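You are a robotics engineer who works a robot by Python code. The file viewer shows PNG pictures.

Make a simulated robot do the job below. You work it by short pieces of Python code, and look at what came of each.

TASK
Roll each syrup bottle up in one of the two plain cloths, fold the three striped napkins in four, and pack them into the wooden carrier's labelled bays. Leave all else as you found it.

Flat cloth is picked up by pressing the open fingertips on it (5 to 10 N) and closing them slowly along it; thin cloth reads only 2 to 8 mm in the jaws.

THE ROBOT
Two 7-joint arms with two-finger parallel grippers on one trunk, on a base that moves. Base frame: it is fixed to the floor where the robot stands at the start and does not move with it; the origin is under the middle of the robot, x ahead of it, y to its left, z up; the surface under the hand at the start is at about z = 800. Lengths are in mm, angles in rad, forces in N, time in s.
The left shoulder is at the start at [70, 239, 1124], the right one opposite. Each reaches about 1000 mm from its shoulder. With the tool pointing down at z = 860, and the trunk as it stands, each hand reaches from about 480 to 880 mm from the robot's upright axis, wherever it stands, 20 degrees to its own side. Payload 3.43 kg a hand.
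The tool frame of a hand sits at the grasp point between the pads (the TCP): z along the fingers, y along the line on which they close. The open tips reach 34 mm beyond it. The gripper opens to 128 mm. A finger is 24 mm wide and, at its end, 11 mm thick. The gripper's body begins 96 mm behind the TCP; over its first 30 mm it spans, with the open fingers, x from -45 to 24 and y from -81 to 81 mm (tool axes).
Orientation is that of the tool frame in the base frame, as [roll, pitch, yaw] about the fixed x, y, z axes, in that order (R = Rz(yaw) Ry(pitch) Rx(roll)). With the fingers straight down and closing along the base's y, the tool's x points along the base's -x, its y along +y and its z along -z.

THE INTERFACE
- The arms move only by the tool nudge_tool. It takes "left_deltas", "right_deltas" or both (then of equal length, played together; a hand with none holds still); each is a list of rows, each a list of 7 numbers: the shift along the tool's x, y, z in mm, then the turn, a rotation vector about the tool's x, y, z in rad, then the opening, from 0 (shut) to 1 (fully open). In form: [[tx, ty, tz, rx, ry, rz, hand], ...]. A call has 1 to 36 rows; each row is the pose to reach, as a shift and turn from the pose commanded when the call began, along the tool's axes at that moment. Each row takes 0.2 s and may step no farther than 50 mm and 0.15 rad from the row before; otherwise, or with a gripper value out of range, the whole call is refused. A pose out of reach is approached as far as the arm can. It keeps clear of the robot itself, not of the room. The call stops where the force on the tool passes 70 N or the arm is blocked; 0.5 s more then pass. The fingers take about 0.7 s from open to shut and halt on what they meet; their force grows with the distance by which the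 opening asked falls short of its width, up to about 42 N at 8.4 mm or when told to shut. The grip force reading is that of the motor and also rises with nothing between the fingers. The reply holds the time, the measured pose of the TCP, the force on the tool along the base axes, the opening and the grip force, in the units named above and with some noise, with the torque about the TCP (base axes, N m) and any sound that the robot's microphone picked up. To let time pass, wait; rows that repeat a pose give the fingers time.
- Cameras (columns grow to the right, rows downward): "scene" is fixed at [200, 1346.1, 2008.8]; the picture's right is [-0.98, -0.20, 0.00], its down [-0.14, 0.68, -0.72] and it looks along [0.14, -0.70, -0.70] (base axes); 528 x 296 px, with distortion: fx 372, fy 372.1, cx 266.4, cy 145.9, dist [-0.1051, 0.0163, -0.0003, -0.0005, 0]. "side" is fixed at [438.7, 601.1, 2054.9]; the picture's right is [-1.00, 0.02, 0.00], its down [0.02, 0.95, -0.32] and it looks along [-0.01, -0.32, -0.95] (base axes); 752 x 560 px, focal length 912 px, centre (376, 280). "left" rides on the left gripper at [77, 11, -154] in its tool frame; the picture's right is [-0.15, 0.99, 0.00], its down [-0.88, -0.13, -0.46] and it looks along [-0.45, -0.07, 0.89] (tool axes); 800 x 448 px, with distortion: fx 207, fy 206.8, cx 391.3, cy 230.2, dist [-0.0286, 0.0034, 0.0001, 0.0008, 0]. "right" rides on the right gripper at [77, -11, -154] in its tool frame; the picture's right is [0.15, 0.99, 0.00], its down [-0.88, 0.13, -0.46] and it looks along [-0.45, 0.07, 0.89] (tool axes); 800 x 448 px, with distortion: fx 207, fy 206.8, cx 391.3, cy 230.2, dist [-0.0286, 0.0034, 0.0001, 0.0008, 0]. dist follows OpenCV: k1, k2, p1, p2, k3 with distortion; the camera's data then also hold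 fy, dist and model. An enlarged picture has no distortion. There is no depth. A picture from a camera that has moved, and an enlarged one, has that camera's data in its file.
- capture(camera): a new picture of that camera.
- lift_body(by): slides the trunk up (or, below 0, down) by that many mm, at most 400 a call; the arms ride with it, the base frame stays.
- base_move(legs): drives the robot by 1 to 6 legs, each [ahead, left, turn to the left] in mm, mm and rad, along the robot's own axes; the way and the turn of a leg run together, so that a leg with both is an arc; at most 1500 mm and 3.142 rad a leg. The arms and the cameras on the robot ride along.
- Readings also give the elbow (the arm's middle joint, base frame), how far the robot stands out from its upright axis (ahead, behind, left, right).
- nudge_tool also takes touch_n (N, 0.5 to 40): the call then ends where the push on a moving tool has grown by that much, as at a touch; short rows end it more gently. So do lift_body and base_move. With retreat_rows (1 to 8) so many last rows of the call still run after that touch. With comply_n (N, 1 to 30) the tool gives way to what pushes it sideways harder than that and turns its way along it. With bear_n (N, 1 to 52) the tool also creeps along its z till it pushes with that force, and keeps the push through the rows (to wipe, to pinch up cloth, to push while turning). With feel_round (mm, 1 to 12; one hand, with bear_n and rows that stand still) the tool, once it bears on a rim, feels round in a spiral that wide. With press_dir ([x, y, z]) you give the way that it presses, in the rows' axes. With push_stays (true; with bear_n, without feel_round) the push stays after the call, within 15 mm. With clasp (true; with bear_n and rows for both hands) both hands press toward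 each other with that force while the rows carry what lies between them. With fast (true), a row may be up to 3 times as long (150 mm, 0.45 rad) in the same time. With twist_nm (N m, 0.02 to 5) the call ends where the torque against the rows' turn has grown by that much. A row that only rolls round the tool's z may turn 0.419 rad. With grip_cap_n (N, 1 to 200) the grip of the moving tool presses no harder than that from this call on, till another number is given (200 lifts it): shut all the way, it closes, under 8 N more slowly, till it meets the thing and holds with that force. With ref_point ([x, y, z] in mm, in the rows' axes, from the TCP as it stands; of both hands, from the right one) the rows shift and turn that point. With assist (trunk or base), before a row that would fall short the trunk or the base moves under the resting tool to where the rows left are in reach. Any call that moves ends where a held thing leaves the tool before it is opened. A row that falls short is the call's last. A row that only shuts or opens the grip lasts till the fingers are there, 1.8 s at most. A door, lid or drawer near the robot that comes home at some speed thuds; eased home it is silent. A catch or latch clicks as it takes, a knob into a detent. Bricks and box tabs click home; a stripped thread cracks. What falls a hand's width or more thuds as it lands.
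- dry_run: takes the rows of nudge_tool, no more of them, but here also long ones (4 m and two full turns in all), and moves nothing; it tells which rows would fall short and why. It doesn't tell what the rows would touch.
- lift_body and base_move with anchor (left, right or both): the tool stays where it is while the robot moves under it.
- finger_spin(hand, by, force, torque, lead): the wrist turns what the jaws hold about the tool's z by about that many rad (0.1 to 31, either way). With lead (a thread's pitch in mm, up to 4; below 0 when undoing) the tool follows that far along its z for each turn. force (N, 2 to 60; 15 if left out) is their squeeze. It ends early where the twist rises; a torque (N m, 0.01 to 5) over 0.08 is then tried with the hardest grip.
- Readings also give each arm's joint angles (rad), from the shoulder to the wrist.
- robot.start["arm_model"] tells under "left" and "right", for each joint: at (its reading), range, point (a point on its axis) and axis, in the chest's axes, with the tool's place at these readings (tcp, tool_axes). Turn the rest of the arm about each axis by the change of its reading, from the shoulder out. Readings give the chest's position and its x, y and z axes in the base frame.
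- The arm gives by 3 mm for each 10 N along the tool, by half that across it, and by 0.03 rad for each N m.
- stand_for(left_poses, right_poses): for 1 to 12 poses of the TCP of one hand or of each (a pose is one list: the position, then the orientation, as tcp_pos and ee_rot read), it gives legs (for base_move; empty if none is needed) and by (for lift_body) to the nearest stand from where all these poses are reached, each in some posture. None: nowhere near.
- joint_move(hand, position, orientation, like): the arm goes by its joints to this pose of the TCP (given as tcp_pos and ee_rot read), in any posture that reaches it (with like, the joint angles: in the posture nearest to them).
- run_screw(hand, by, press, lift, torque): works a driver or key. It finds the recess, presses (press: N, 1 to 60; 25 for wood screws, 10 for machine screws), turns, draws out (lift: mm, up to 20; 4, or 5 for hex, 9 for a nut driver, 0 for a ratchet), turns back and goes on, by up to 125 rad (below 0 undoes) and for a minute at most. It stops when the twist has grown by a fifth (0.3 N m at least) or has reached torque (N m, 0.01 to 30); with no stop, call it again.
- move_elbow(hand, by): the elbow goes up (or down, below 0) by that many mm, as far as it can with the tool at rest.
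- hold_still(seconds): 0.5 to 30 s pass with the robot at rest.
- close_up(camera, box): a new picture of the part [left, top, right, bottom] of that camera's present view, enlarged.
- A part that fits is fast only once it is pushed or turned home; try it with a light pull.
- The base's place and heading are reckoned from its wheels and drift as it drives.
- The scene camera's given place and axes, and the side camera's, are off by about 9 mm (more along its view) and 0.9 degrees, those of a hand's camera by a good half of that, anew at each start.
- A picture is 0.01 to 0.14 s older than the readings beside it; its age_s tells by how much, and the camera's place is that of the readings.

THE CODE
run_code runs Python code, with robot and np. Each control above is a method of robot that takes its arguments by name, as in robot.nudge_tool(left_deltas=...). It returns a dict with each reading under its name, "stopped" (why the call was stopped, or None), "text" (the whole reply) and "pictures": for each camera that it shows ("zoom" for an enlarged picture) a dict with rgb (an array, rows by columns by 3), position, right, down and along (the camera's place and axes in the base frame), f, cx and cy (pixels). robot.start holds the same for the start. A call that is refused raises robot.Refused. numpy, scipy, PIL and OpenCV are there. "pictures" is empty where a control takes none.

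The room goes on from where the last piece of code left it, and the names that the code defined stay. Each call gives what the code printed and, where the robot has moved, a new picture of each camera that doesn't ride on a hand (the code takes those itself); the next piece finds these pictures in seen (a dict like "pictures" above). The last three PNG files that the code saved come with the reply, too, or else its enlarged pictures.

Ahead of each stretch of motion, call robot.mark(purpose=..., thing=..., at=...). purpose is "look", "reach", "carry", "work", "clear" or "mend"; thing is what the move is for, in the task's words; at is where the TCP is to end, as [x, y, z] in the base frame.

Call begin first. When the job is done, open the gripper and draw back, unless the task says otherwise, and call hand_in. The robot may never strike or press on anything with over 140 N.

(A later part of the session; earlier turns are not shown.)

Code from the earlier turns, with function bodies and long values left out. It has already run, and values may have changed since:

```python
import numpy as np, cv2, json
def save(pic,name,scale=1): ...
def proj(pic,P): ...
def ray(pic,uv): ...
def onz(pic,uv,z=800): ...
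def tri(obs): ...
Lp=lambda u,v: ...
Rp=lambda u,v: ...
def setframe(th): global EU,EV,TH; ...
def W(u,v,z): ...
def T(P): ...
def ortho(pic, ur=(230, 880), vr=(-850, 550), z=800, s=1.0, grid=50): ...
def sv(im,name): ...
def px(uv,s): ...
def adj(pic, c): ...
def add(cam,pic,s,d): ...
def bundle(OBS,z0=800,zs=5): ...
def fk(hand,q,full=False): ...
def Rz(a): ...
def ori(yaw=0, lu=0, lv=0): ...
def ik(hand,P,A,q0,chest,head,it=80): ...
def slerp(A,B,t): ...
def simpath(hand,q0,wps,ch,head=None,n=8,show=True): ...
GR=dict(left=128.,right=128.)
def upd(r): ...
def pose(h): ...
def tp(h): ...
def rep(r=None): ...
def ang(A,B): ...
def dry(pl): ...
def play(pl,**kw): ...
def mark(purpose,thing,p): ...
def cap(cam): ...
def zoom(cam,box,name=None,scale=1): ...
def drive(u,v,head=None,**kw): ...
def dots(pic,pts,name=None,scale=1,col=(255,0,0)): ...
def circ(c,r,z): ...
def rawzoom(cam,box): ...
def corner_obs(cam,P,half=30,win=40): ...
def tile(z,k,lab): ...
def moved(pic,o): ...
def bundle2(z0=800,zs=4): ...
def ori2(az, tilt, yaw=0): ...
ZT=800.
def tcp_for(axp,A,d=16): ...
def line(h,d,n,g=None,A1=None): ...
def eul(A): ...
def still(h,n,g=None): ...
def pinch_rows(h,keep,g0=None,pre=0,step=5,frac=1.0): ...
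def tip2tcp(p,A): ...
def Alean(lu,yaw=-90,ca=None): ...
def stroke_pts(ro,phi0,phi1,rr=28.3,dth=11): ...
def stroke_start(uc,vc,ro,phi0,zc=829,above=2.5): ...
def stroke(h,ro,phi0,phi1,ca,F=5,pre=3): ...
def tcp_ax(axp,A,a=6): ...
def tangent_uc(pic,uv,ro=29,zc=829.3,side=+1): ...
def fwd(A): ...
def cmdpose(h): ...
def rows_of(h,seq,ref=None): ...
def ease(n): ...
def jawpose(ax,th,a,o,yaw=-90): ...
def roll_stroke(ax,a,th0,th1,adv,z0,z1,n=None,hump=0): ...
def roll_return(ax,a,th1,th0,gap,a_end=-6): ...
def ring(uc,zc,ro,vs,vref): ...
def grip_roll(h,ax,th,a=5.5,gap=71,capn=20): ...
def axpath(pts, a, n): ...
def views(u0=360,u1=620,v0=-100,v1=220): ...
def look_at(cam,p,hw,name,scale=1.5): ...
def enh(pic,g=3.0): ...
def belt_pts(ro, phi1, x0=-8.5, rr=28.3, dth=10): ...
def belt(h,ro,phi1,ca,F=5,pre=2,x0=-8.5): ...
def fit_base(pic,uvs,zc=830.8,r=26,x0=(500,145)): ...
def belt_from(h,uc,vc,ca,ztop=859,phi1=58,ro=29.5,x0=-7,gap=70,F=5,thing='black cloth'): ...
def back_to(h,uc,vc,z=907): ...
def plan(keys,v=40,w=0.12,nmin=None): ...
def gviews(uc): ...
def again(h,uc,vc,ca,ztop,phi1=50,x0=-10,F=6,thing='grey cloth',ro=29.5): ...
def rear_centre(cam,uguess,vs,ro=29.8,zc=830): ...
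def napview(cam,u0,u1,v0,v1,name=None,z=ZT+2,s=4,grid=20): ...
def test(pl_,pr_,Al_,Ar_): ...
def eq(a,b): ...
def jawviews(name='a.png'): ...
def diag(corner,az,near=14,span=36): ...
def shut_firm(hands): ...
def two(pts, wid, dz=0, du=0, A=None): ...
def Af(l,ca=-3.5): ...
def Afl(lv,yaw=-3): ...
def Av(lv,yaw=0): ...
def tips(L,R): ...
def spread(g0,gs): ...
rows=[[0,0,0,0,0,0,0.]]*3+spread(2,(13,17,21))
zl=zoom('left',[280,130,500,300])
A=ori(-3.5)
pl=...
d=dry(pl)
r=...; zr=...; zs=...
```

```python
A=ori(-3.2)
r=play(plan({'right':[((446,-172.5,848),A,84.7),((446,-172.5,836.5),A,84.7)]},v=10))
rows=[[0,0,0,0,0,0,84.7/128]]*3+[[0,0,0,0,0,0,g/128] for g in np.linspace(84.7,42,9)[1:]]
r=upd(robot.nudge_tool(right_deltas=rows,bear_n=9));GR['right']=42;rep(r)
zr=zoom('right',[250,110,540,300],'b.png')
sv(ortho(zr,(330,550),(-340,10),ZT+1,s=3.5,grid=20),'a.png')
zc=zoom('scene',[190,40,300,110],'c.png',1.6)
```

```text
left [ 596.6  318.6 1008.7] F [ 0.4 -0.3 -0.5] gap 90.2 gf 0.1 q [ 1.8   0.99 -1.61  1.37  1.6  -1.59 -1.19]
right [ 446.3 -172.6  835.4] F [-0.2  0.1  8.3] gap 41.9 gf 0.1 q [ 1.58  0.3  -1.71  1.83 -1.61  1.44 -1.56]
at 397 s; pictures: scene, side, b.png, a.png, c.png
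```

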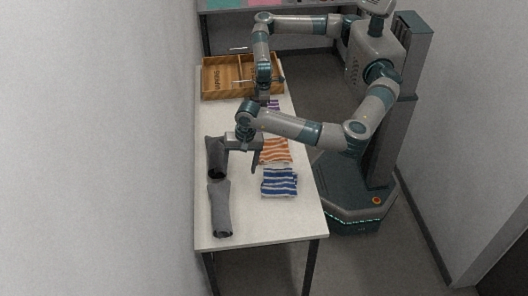

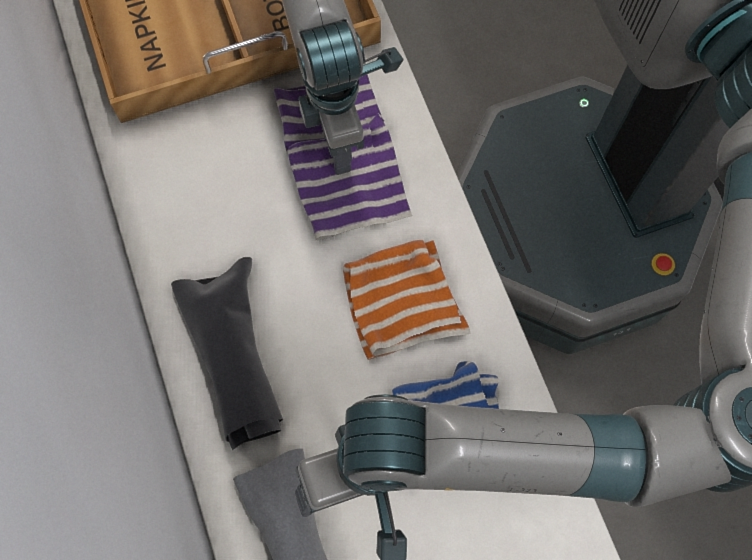

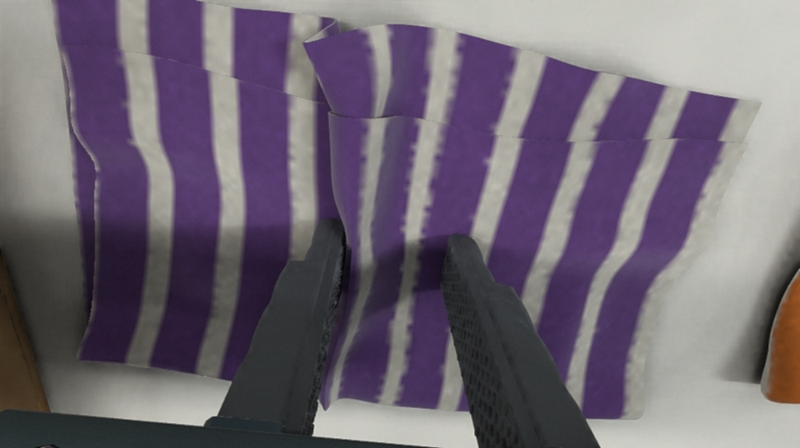

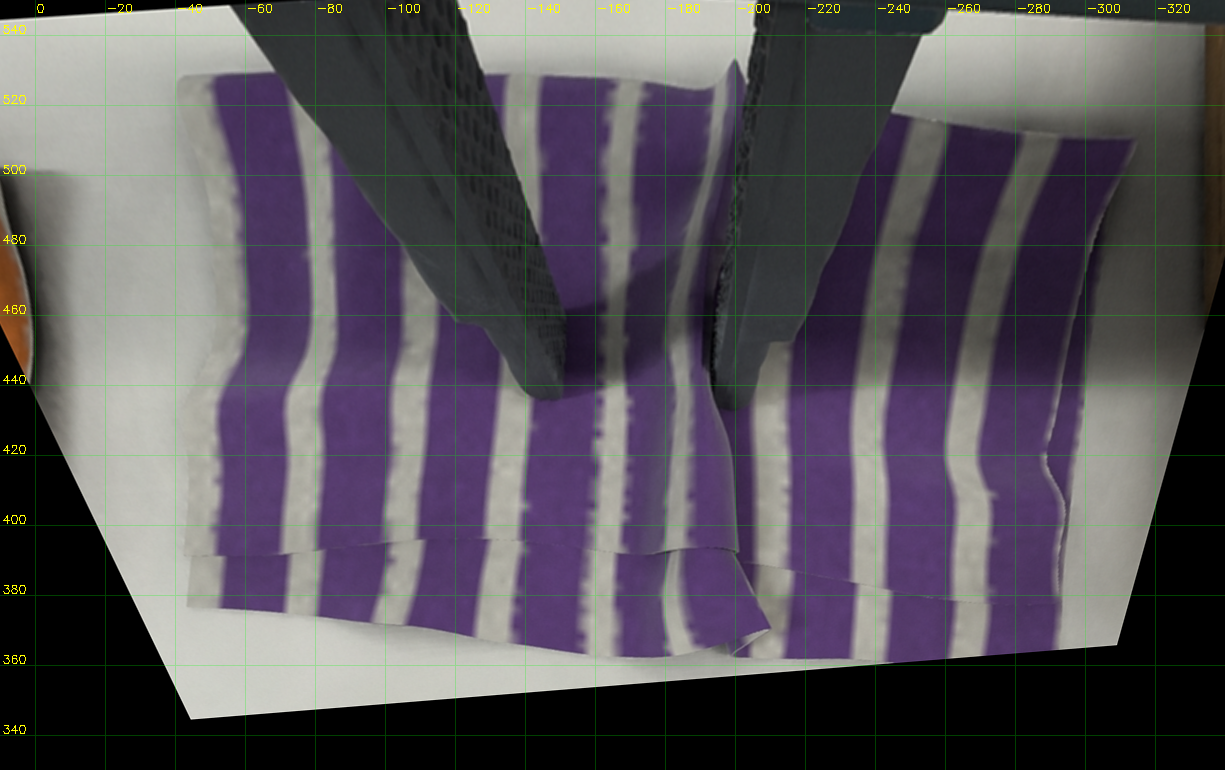

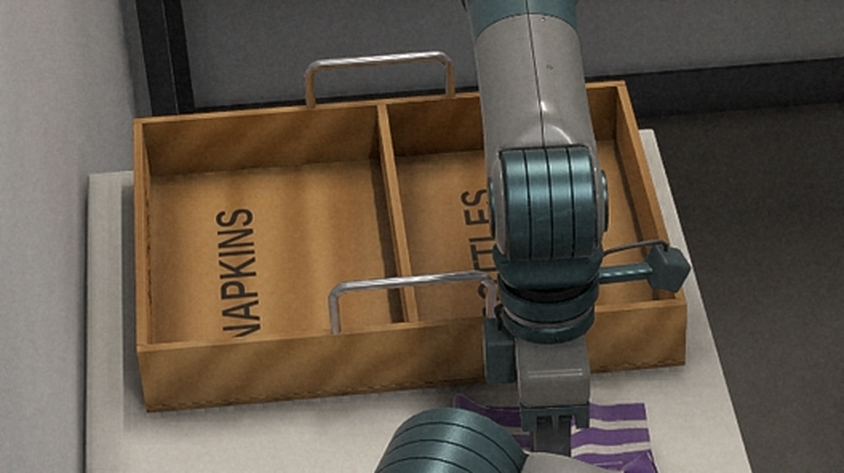

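```python
r=upd(robot.nudge_tool(right_deltas=pinch_rows('right',None,g0=42,step=5),bear_n=9));GR['right']=0;rep(r)
mark('work','purple striped napkin',(446,-172,960))
r=play(plan({'right':[((446,-172.5,848),A,0),((447,-172.5,905),A,0),((450,-176,962),A,0)]},v=18));rep(r)
zr=zoom('right',[290,120,510,290],'b.png')
look_at('side',(446,-172,870),80,'c.png',1.1)
f=lambda z,p,s,zz:T(onz(z,np.array(p)/s,zz)).ravel().round(1)
b1=f(zs,(204,406),1.5,800);b2=f(zs,(1064,138),1.5,800);print('bottom',b1,b2,f(zc,(147,411),1.6,800),f(zc,(686,364),1.6,800))
for zz in (855,860,865,870):
    print(zz,'side',f(zs,(164,329),1.5,zz),f(zs,(1062,56),1.5,zz),f(zs,(615,190),1.5,zz),'scene',f(zc,(136,347),1.6,zz),f(zc,(134,119),1.6,zz),f(zc,(624,81),1.6,zz))
for zz in (805,810): print('floor',f(zc,(152,177),1.6,zz),f(zc,(372,160),1.6,zz))
for zz in (895,905): print('handle',f(zs,(485,185),1.5,zz),f(zs,(738,108),1.5,zz),f(zc,(310,64),1.6,zz),f(zc,(448,56),1.6,zz))
```

```text
left [ 596.5  318.4 1008.9] F [ 0.3 -0.3 -0.4] gap 90.2 gf 0.2 q [ 1.8   0.99 -1.61  1.37  1.6  -1.59 -1.19]
right [ 446.5 -172.4  835.4] F [-0.6 -0.1  9.2] gap 8.6 gf 33.5 q [ 1.57  0.3  -1.71  1.83 -1.61  1.44 -1.56]
left [ 596.7  318.5 1008.8] F [ 0.2 -0.4 -0.3] gap 90.2 gf 0.1 q [ 1.8   0.99 -1.61  1.37  1.6  -1.59 -1.19]
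right [ 449.4 -176.6  961.6] F [0.  1.  0.6] gap 8.2 gf 32.2 q [ 1.74  0.32 -1.58  1.82 -1.41  1.58 -1.59]
bottom [ 737.4 -342.6  800. ] [ 315.7 -340.1  800. ] [ 737.3 -342.   800. ] [ 314.6 -339.4  800. ]
855 side [ 738.1 -352.   855. ] [ 314.1 -347.5  855. ] [ 528.3 -350.7  855. ] scene [ 738.4 -350.7  855. ] [ 735.2 -673.3  855. ] [ 313.3 -671.   855. ]
860 side [ 737.5 -348.7  860. ] [ 315.3 -344.3  860. ] [ 528.6 -347.5  860. ] scene [ 737.9 -343.9  860. ] [ 734.6 -665.   860. ] [ 314.6 -662.8  860. ]
865 side [ 736.9 -345.5  865. ] [ 316.5 -341.   865. ] [ 528.9 -344.2  865. ] scene [ 737.3 -337.1  865. ] [ 734.1 -656.8  865. ] [ 315.9 -654.6  865. ]
870 side [ 736.3 -342.2  870. ] [ 317.7 -337.8  870. ] [ 529.2 -340.9  870. ] scene [ 736.8 -330.3  870. ] [ 733.6 -648.6  870. ] [ 317.3 -646.4  870. ]
floor [ 726.5 -660.1  805. ] [ 536.4 -658.3  805. ]
floor [ 726.  -652.3  810. ] [ 536.7 -650.5  810. ]
handle [ 583.3 -346.6  895. ] [ 467.2 -345.7  895. ] [ 582.1 -671.7  895. ] [ 465.3 -667.1  895. ]
handle [ 583.4 -339.9  905. ] [ 468.3 -339.   905. ] [ 582.4 -654.7  905. ] [ 466.7 -650.1  905. ]
at 403 s; pictures: scene, side, b.png, c.png
```

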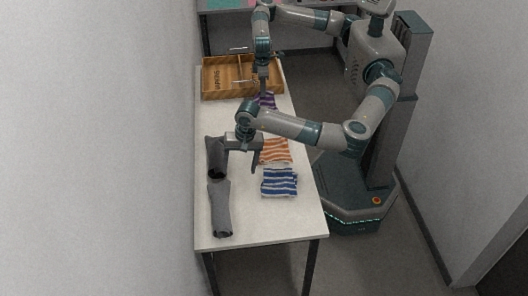

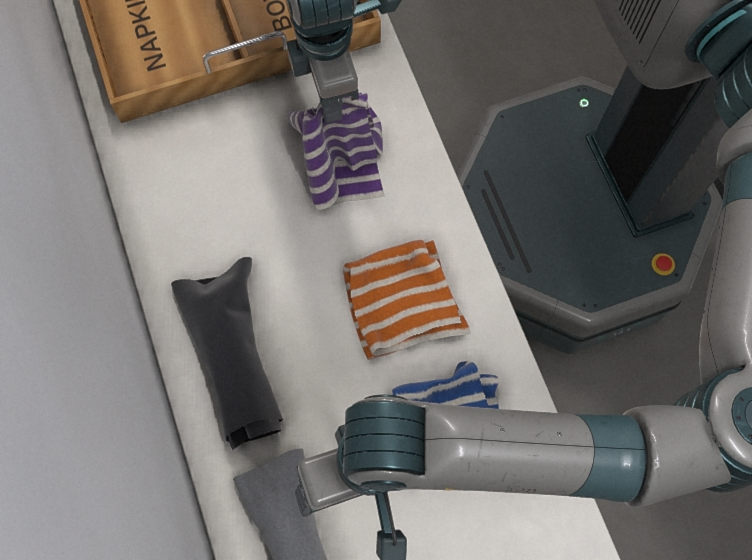

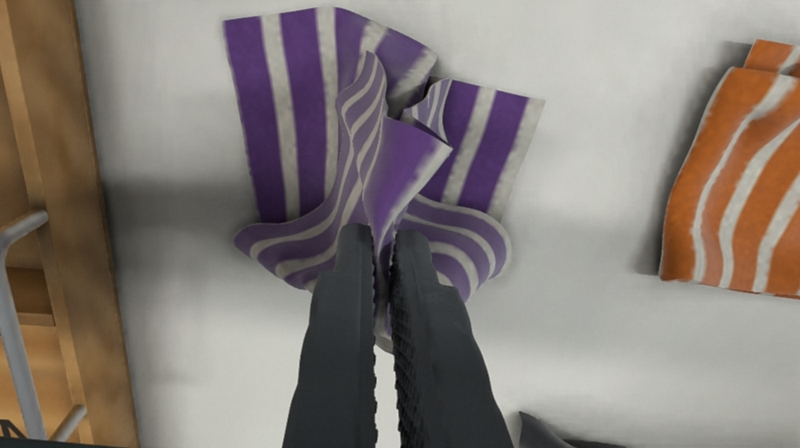

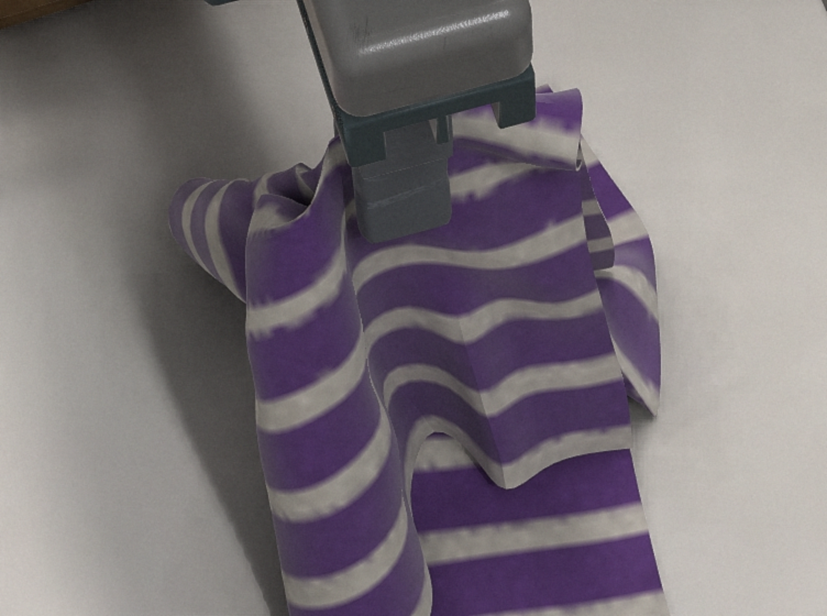

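```python
zr=zoom('right',[290,100,510,290])
sv(ortho(zr,(330,550),(-300,-60),ZT+1,s=4.5,grid=10),'a.png')
napview('side',330,550,-300,-60,'b.png',s=4.5,grid=10)
```

```text
at 403 s; pictures: a.png, b.png
```

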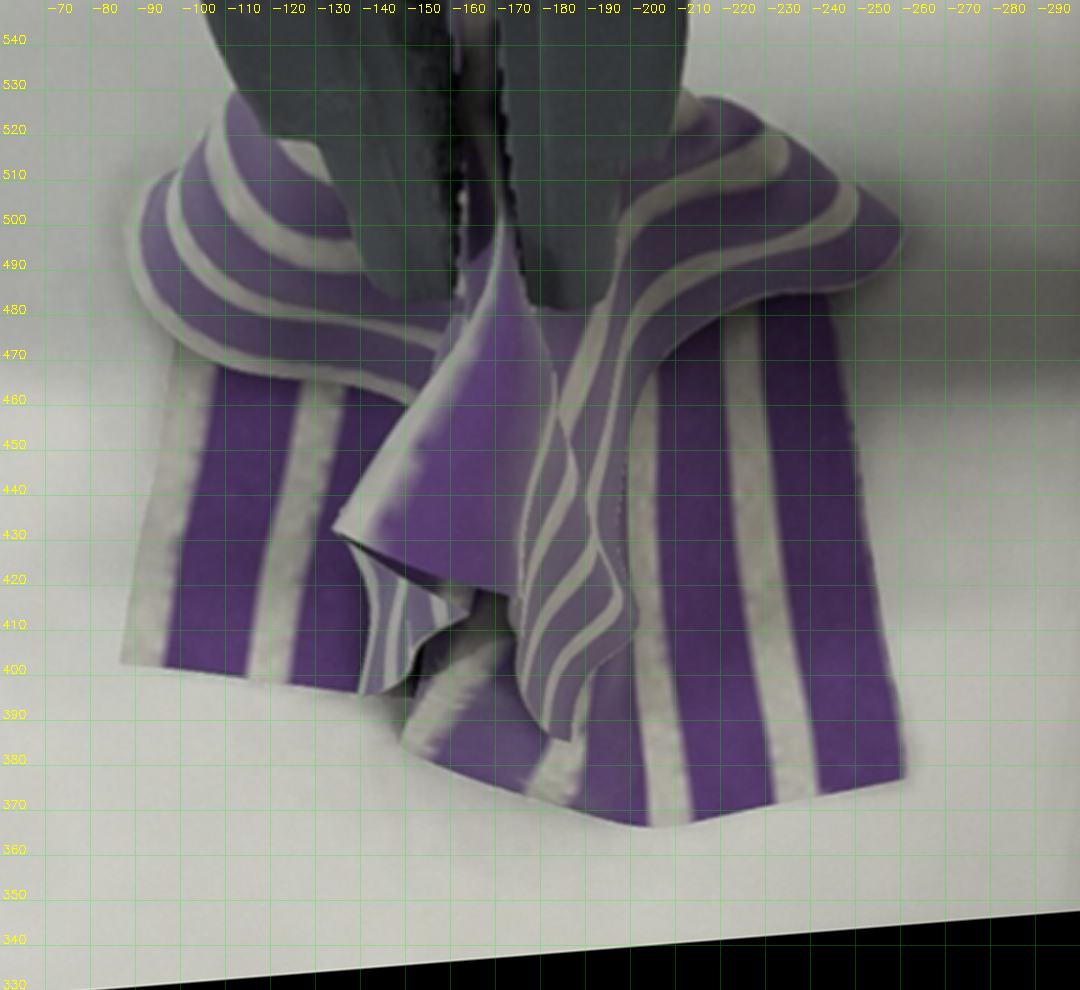

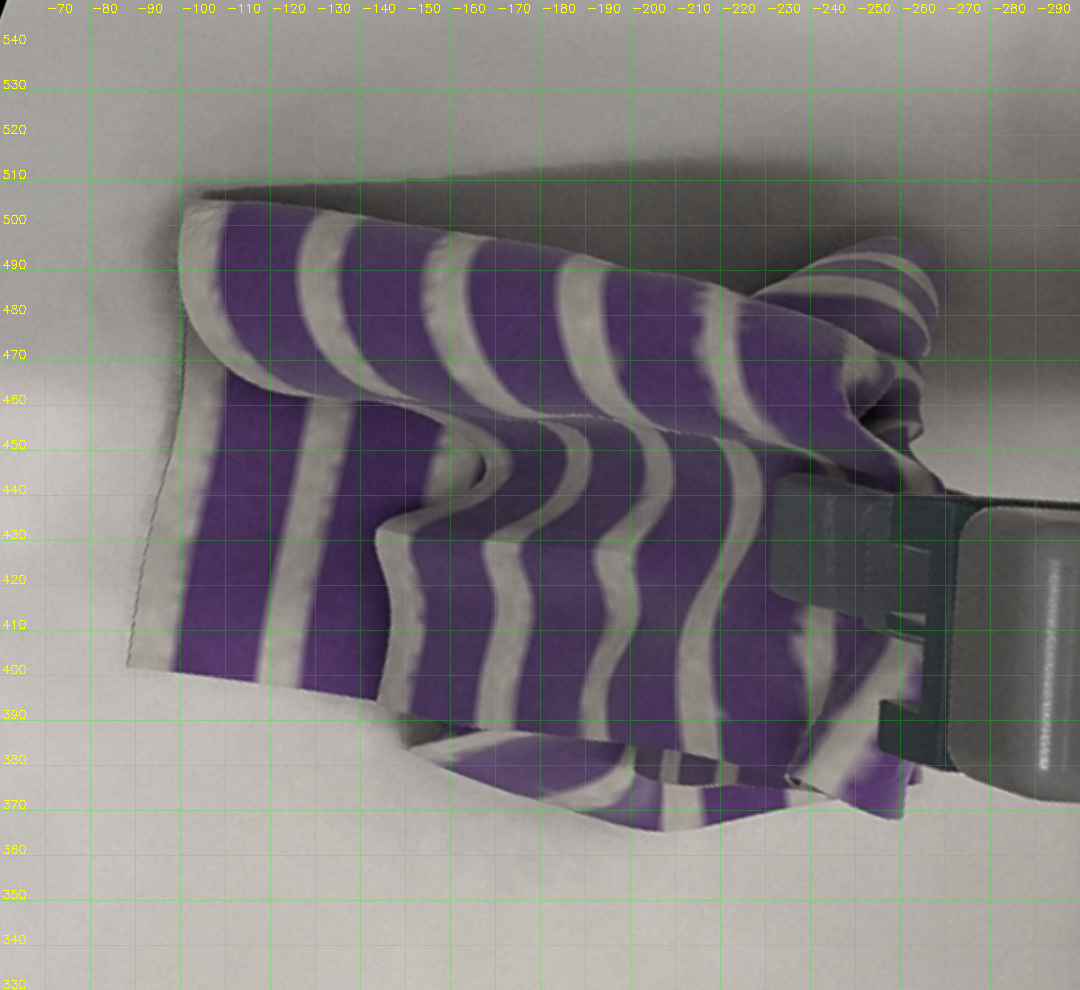

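```python
mark('mend','purple striped napkin',(565,-177,870))
r=play(plan({'right':[((505,-177,940),A,0),((555,-177,885),A,0),((566,-177,862),A,0)]},v=26))
pl=plan({'right':[((567,-177,868),A,24),((555,-185,925),ori(-20),42),((470,-232,935),ori(-62),42),((425,-244,900),ori(-84),42)],
 'left':[((585,295,1008),ori(-90,-8),85),((530,170,990),ori(-90,-4),65),((465,-20,950),ori(-93),48),((440,-85,905),ori(-97),42)]},v=36,w=0.14)
d=dry(pl);print(d['text'][:300])
if 'every row' in d['text']:
    r=play(pl);rep(r)
    zl=zoom('left',[280,130,520,300]);zr=zoom('right',[280,100,540,290])
    sv(np.hstack([ortho(zl,(350,550),(-180,-50),ZT+1,s=4.5,grid=10),ortho(zr,(350,550),(-300,-170),ZT+1,s=4.5,grid=10)]),'b.png')
    napview('side',340,680,-320,-30,'a.png',s=3,grid=20)
```

```text
15 rows; every row is in reach
every row is in reach
left [441.  -84.7 903.9] F [ 0.4 -0.4  0.9] gap 42.2 gf 0.1 q [ 1.69  0.49 -1.67  1.96  1.65 -1.49 -0.22]
right [ 425.1 -243.5  899.5] F [0.1 1.5 1.1] gap 42.2 gf 0.1 q [ 1.7   0.48 -1.7   2.   -1.49  1.46 -0.17]
at 410 s; pictures: scene, side, b.png, a.png
```

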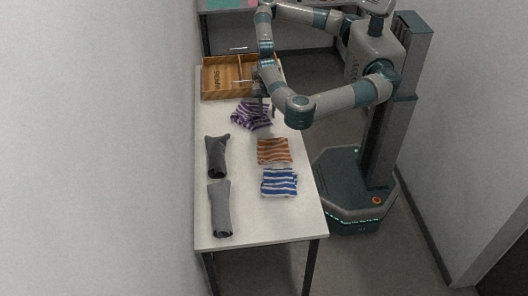

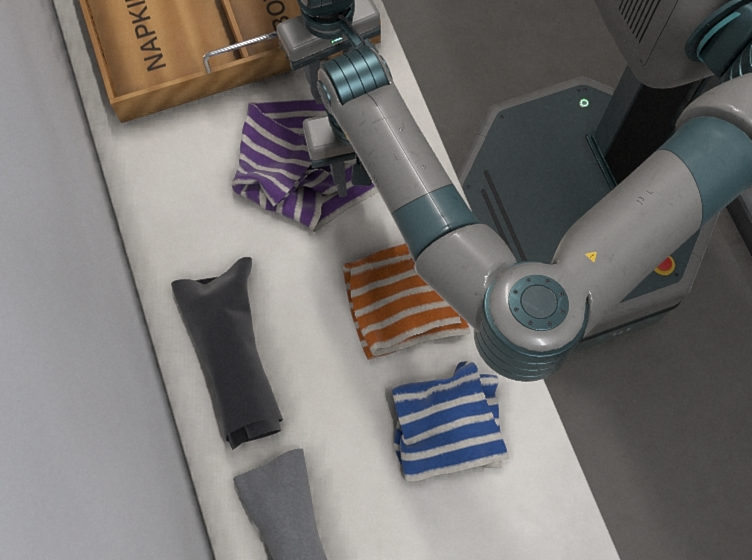

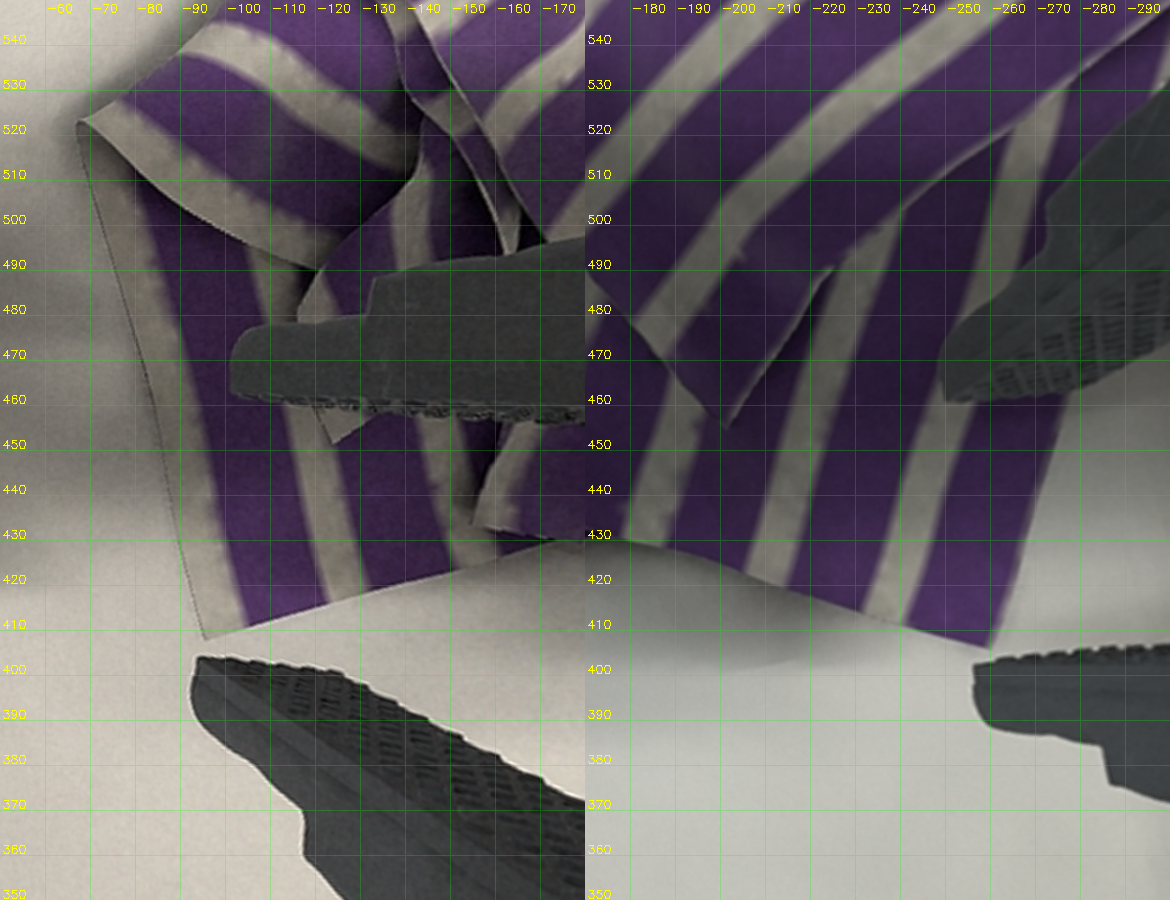

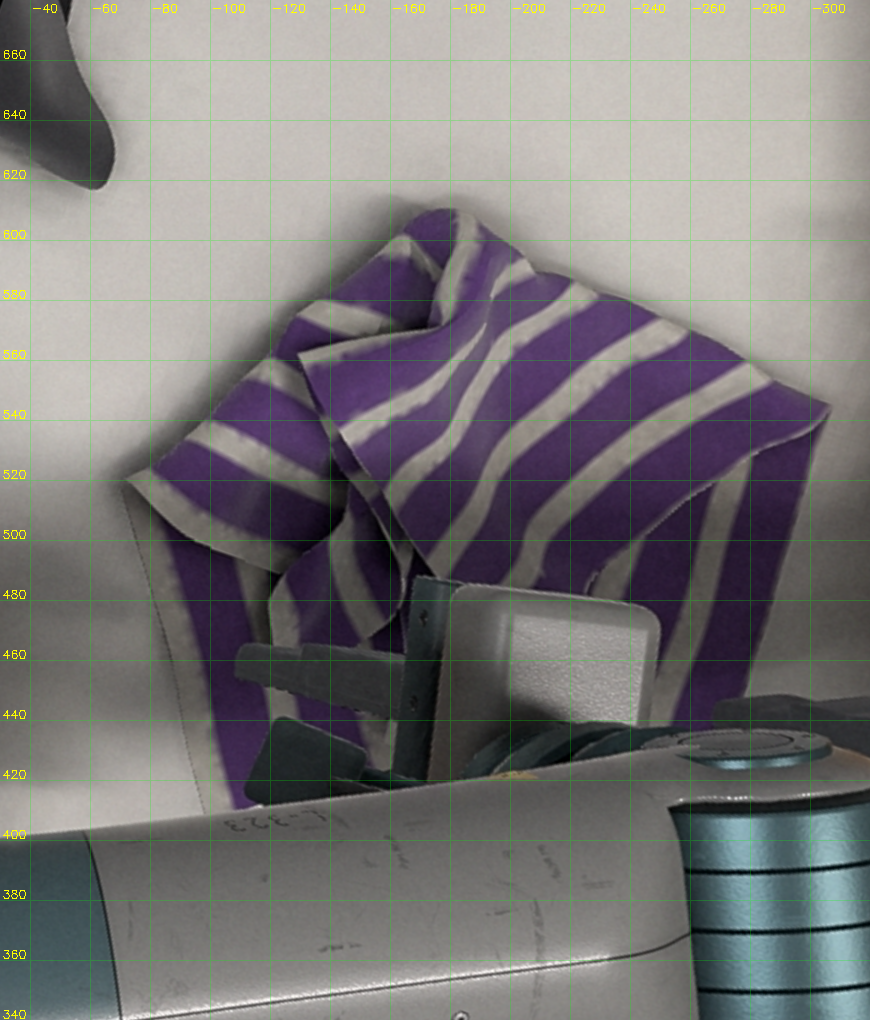

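```python
AL=ori(-80,-0.5);AR=ori(-101,-0.5)
pL=(442.5,-102.5);pR=(440.5,-254)
mark('reach','purple striped napkin',(*pL,835))
pl=plan({'left':[((442,-98,872),ori(-85),40),((*pL,850),AL,40),((*pL,836),AL,40)],'right':[((437,-252,870),ori(-96),40),((*pR,850),AR,40),((*pR,836),AR,40)]},v=16)
d=dry(pl);print(d['text'][:300])
if 'every row' in d['text']:
    r=play(pl);rep(r)
    jawviews('a.png')
    a,b=eq(pinch_rows('left',(1,0,0),pre=3,step=4),pinch_rows('right',(1,0,0),pre=3,step=4))
    r=upd(robot.nudge_tool(left_deltas=a,right_deltas=b,bear_n=8));GR['left']=GR['right']=0;rep(r)
    jawviews('b.png')
```

```text
6 rows; every row is in reach
every row is in reach
left [ 442.4 -102.2  836.5] F [-0.3 -0.2 -0.3] gap 39.2 gf 0.0 q [ 1.59  0.45 -1.73  1.94  1.52 -1.43  0.11]
right [ 440.5 -254.1  836.4] F [-0.5  1.3  1.5] gap 39.2 gf 0.1 q [ 1.62  0.49 -1.77  1.96 -1.61  1.38  0.09]
left [459.5 -99.2 834.9] F [-1.8 -0.   8.4] gap 1.9 gf 41.9 q [ 1.58  0.45 -1.72  1.88  1.52 -1.42  0.05]
right [ 457.3 -257.4  835.3] F [-1.8  1.9  7. ] gap 1.9 gf 42.2 q [ 1.62  0.49 -1.77  1.91 -1.6   1.39  0.04]
at 414 s; pictures: scene, side, a.png, b.png
```

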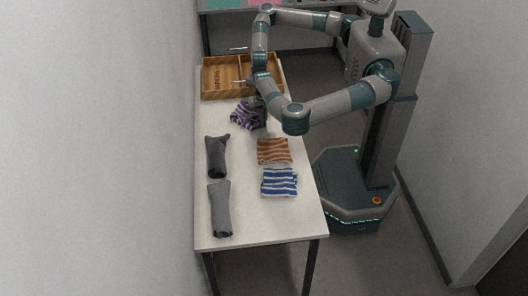

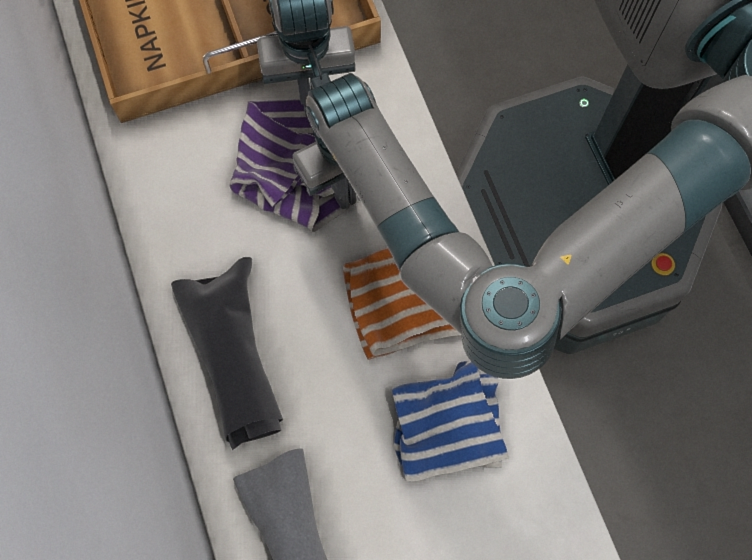

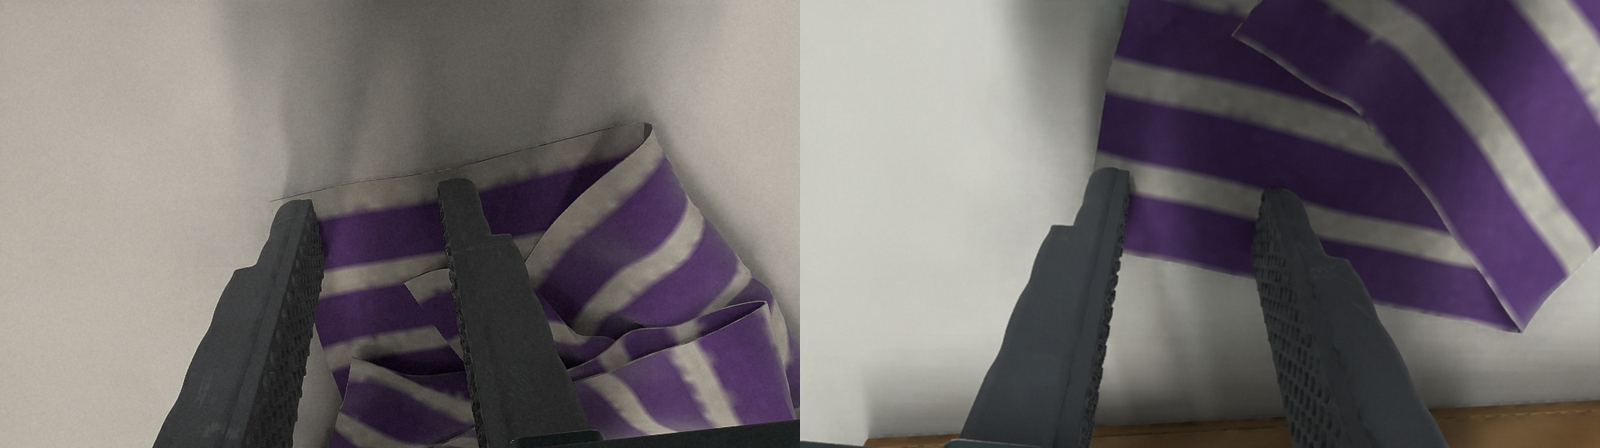

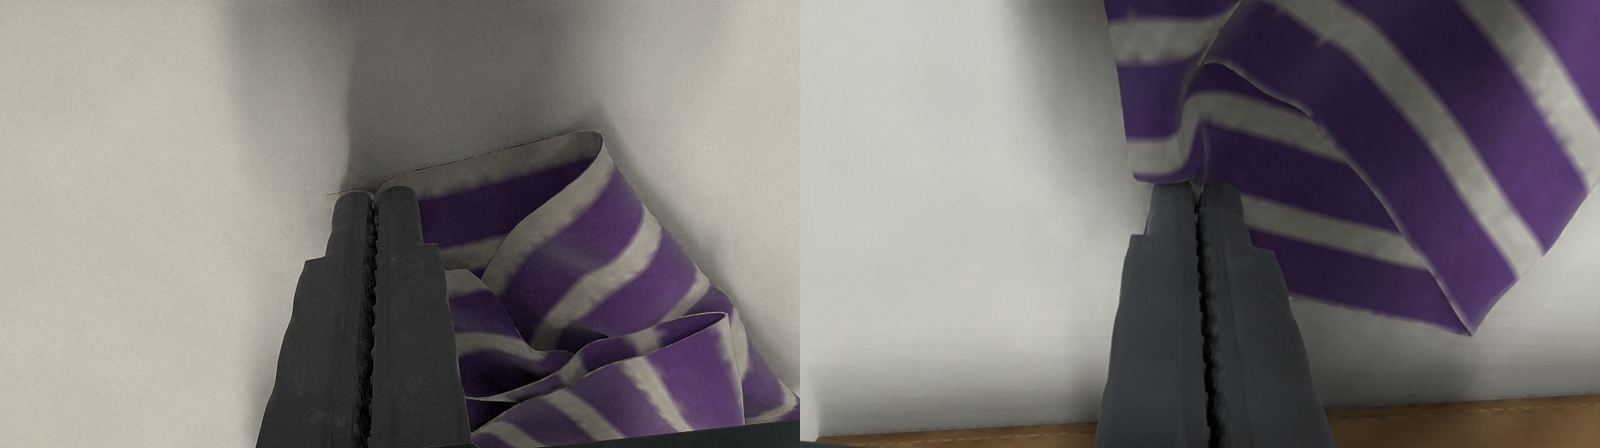

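```python
vc=-170
mark('work','purple striped napkin',(592,vc+130,910))
k=two([(450,-177,885,-2),(410,-174,990,-1),(330,-171,1068,2),(270,vc,1074,3),(254,vc,1064,3)],[185,218,240,247,248])
r=play(plan(k,v=32));rep(r)
look_at('side',(280,vc,930),170,'c.png',1.2)
r=play({'left':line('left',(0,11,-18),6),'right':line('right',(0,-11,-18),6)},touch_n=3);rep(r)
print(tp('left')[1]-tp('right')[1])
```

```text
left [ 256.4  -47.5 1097.4] F [ 0.2  0.  -0.2] gap 1.9 gf 42.4 q [ 2.06  0.59 -1.4   2.31  2.22 -1.61  0.21]
right [ 257.1 -293.7 1097.4] F [-0.3  0.9  1.1] gap 1.9 gf 42.2 q [ 2.1   0.62 -1.45  2.31 -0.91  1.58  0.15]
STOPPED: stopped in row 6 (right hand): the force on the tool changed by as much as was asked; the commanded pose now lies on the row's line, as far along as the tool got
left [ 256.3  -37.4 1080. ] F [ 1.  -2.2  0. ] gap 1.9 gf 41.8 q [ 2.03  0.62 -1.41  2.35  2.19 -1.6   0.21]
right [ 257.3 -303.  1080.3] F [-0.   3.4  1.1] gap 1.9 gf 42.4 q [ 2.08  0.65 -1.47  2.35 -0.94  1.57  0.15]
265.537756010073
at 421 s; pictures: scene, side, c.png
```

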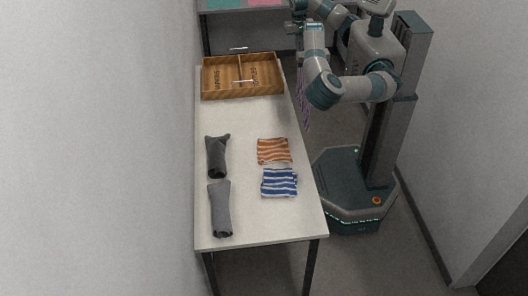

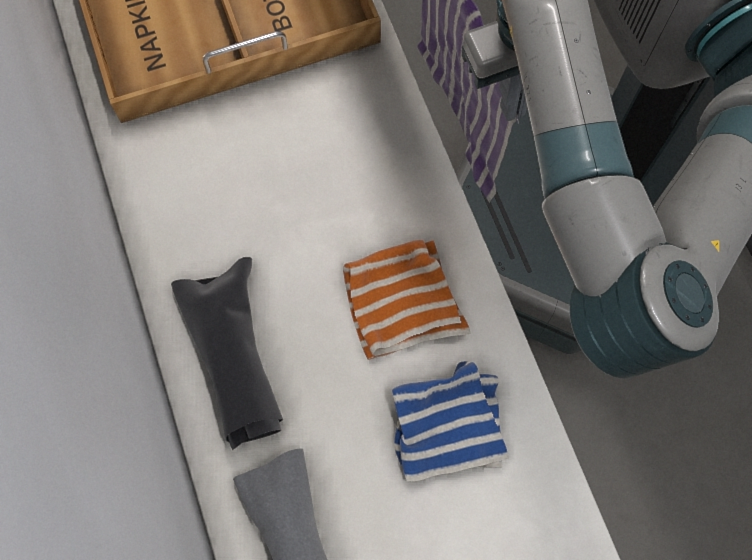

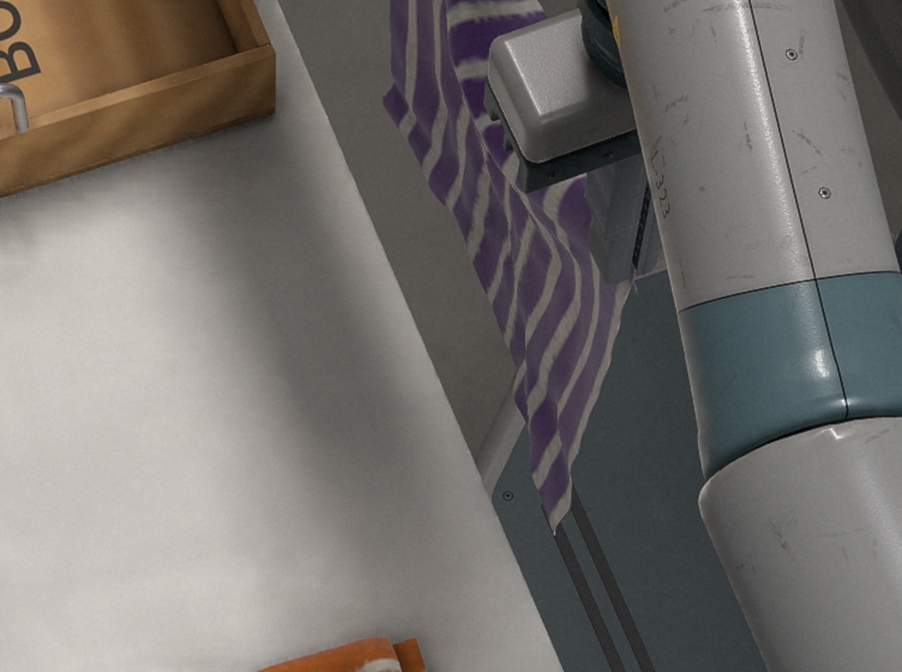

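```python
WID=262.5;vc=-166
k=two([(253,-169,1020,3),(266,-168,990,3),(305,vc,968,2),(380,vc,940,2),(480,vc,902,7),(588,vc,876,12)],WID)
r=play(plan(k,v=26));rep(r)
napview('side',320,640,-350,30,'a.png',s=3,grid=20)
zl=zoom('left',[230,100,480,290]);zr=zoom('right',[230,100,480,290])
sv(np.hstack([ortho(zl,(330,600),(-130,20),ZT+1,s=3.5,grid=10),ortho(zr,(330,600),(-350,-200),ZT+1,s=3.5,grid=10)]),'b.png')
```

```text
left [594.7 -35.7 908.5] F [ 0.6 -0.1  0.9] gap 1.9 gf 42.0 q [ 1.63  0.36 -1.63  1.2   1.79 -1.7  -0.73]
right [ 594.9 -297.9  909.6] F [-0.9  1.4  1.3] gap 1.9 gf 42.4 q [ 1.66  0.35 -1.67  1.19 -1.32  1.66 -0.74]
at 425 s; pictures: scene, side, a.png, b.png
```

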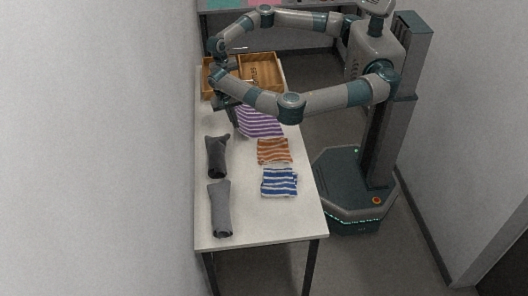

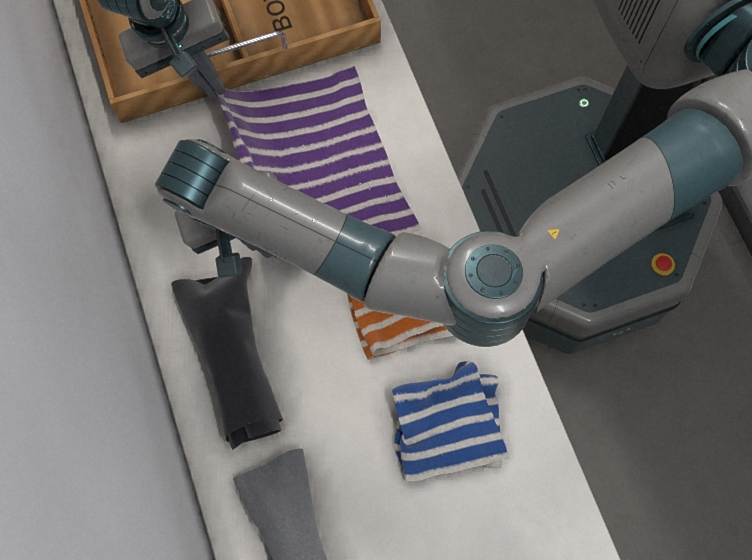

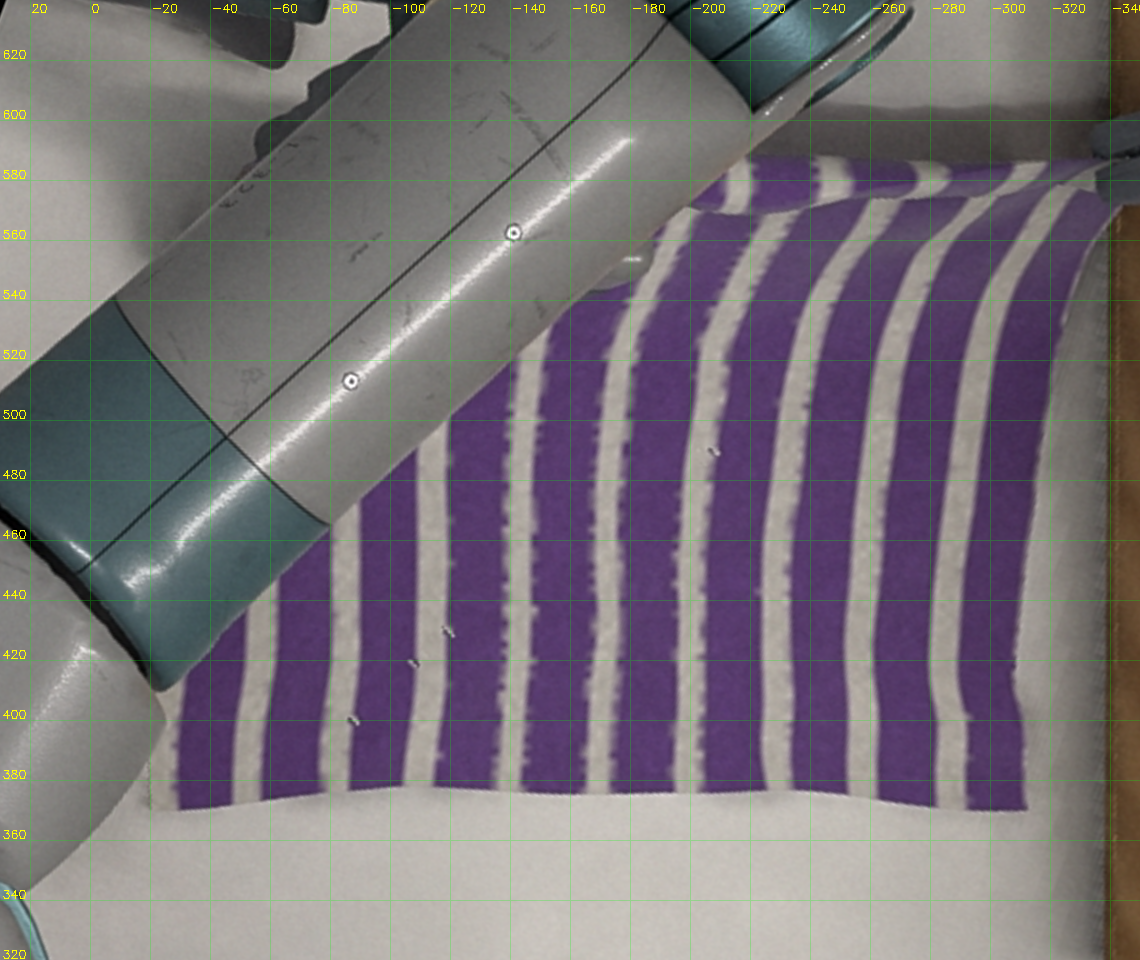

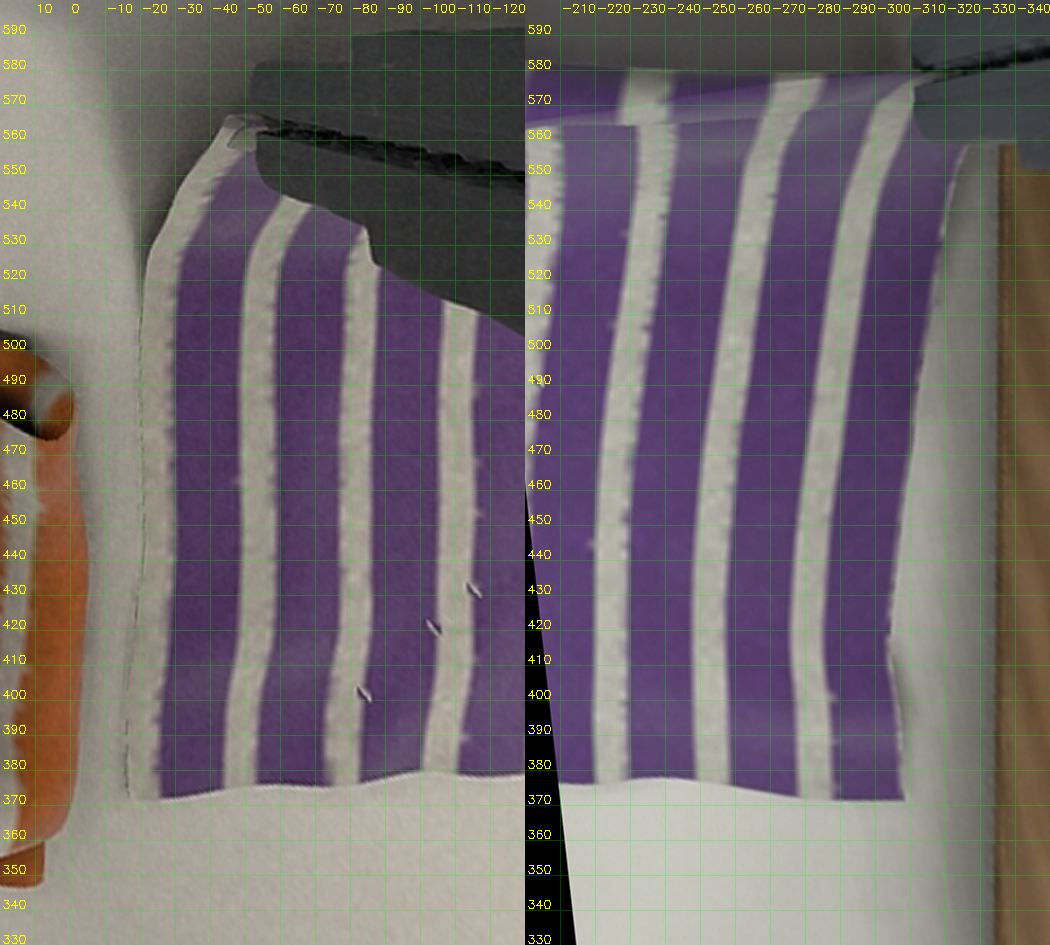

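```python
vL,vR=-32.5,-293.5
k=tips([(535,-34.5,888,13,0),(478,-33.5,868,13,0),(434,vL,831,8,0),(409,vL,803.4,0.6,0)],[(535,-296,888,13,0),(478,-295,868,13,0),(434,vR,831,8,0),(409,vR,803.4,0.6,0)])
mark('work','purple striped napkin',(409,vL,836))
r=play(plan(k,v=19));rep(r)
jawviews('a.png')
rows=[[0,0,0,0,0,0,0.]]*4+spread(2,(13,17,21))
r=upd(robot.nudge_tool(left_deltas=rows,right_deltas=rows,bear_n=4.5));GR['left']=GR['right']=21;rep(r)
zl=zoom('left',[280,130,500,300]);zr=zoom('right',[290,20,520,290])
sv(np.hstack([ortho(zl,(330,530),(-150,-10),ZT+1,s=4.5,grid=10),ortho(zr,(330,530),(-330,-150),ZT+1,s=4.5,grid=10)]),'b.png')
```

```text
left [409.9 -33.1 837.6] F [ 0.9 -0.7  0.7] gap 1.9 gf 41.7 q [ 1.57  0.63 -1.71  2.09  1.52 -1.45 -0.09]
right [ 408.9 -293.   839.2] F [-0.1  1.7  2.2] gap 1.9 gf 42.5 q [ 1.62  0.6  -1.76  2.08 -1.6   1.41 -0.09]
left [400.3 -33.1 835.7] F [1.8 0.6 5. ] gap 20.9 gf 0.6 q [ 1.57  0.63 -1.71  2.13  1.5  -1.45 -0.07]
right [ 399.9 -293.7  836.8] F [0.2 1.3 1.5] gap 21.2 gf 0.3 q [ 1.61  0.6  -1.77  2.11 -1.62  1.4  -0.06]
at 431 s; pictures: scene, side, a.png, b.png
```

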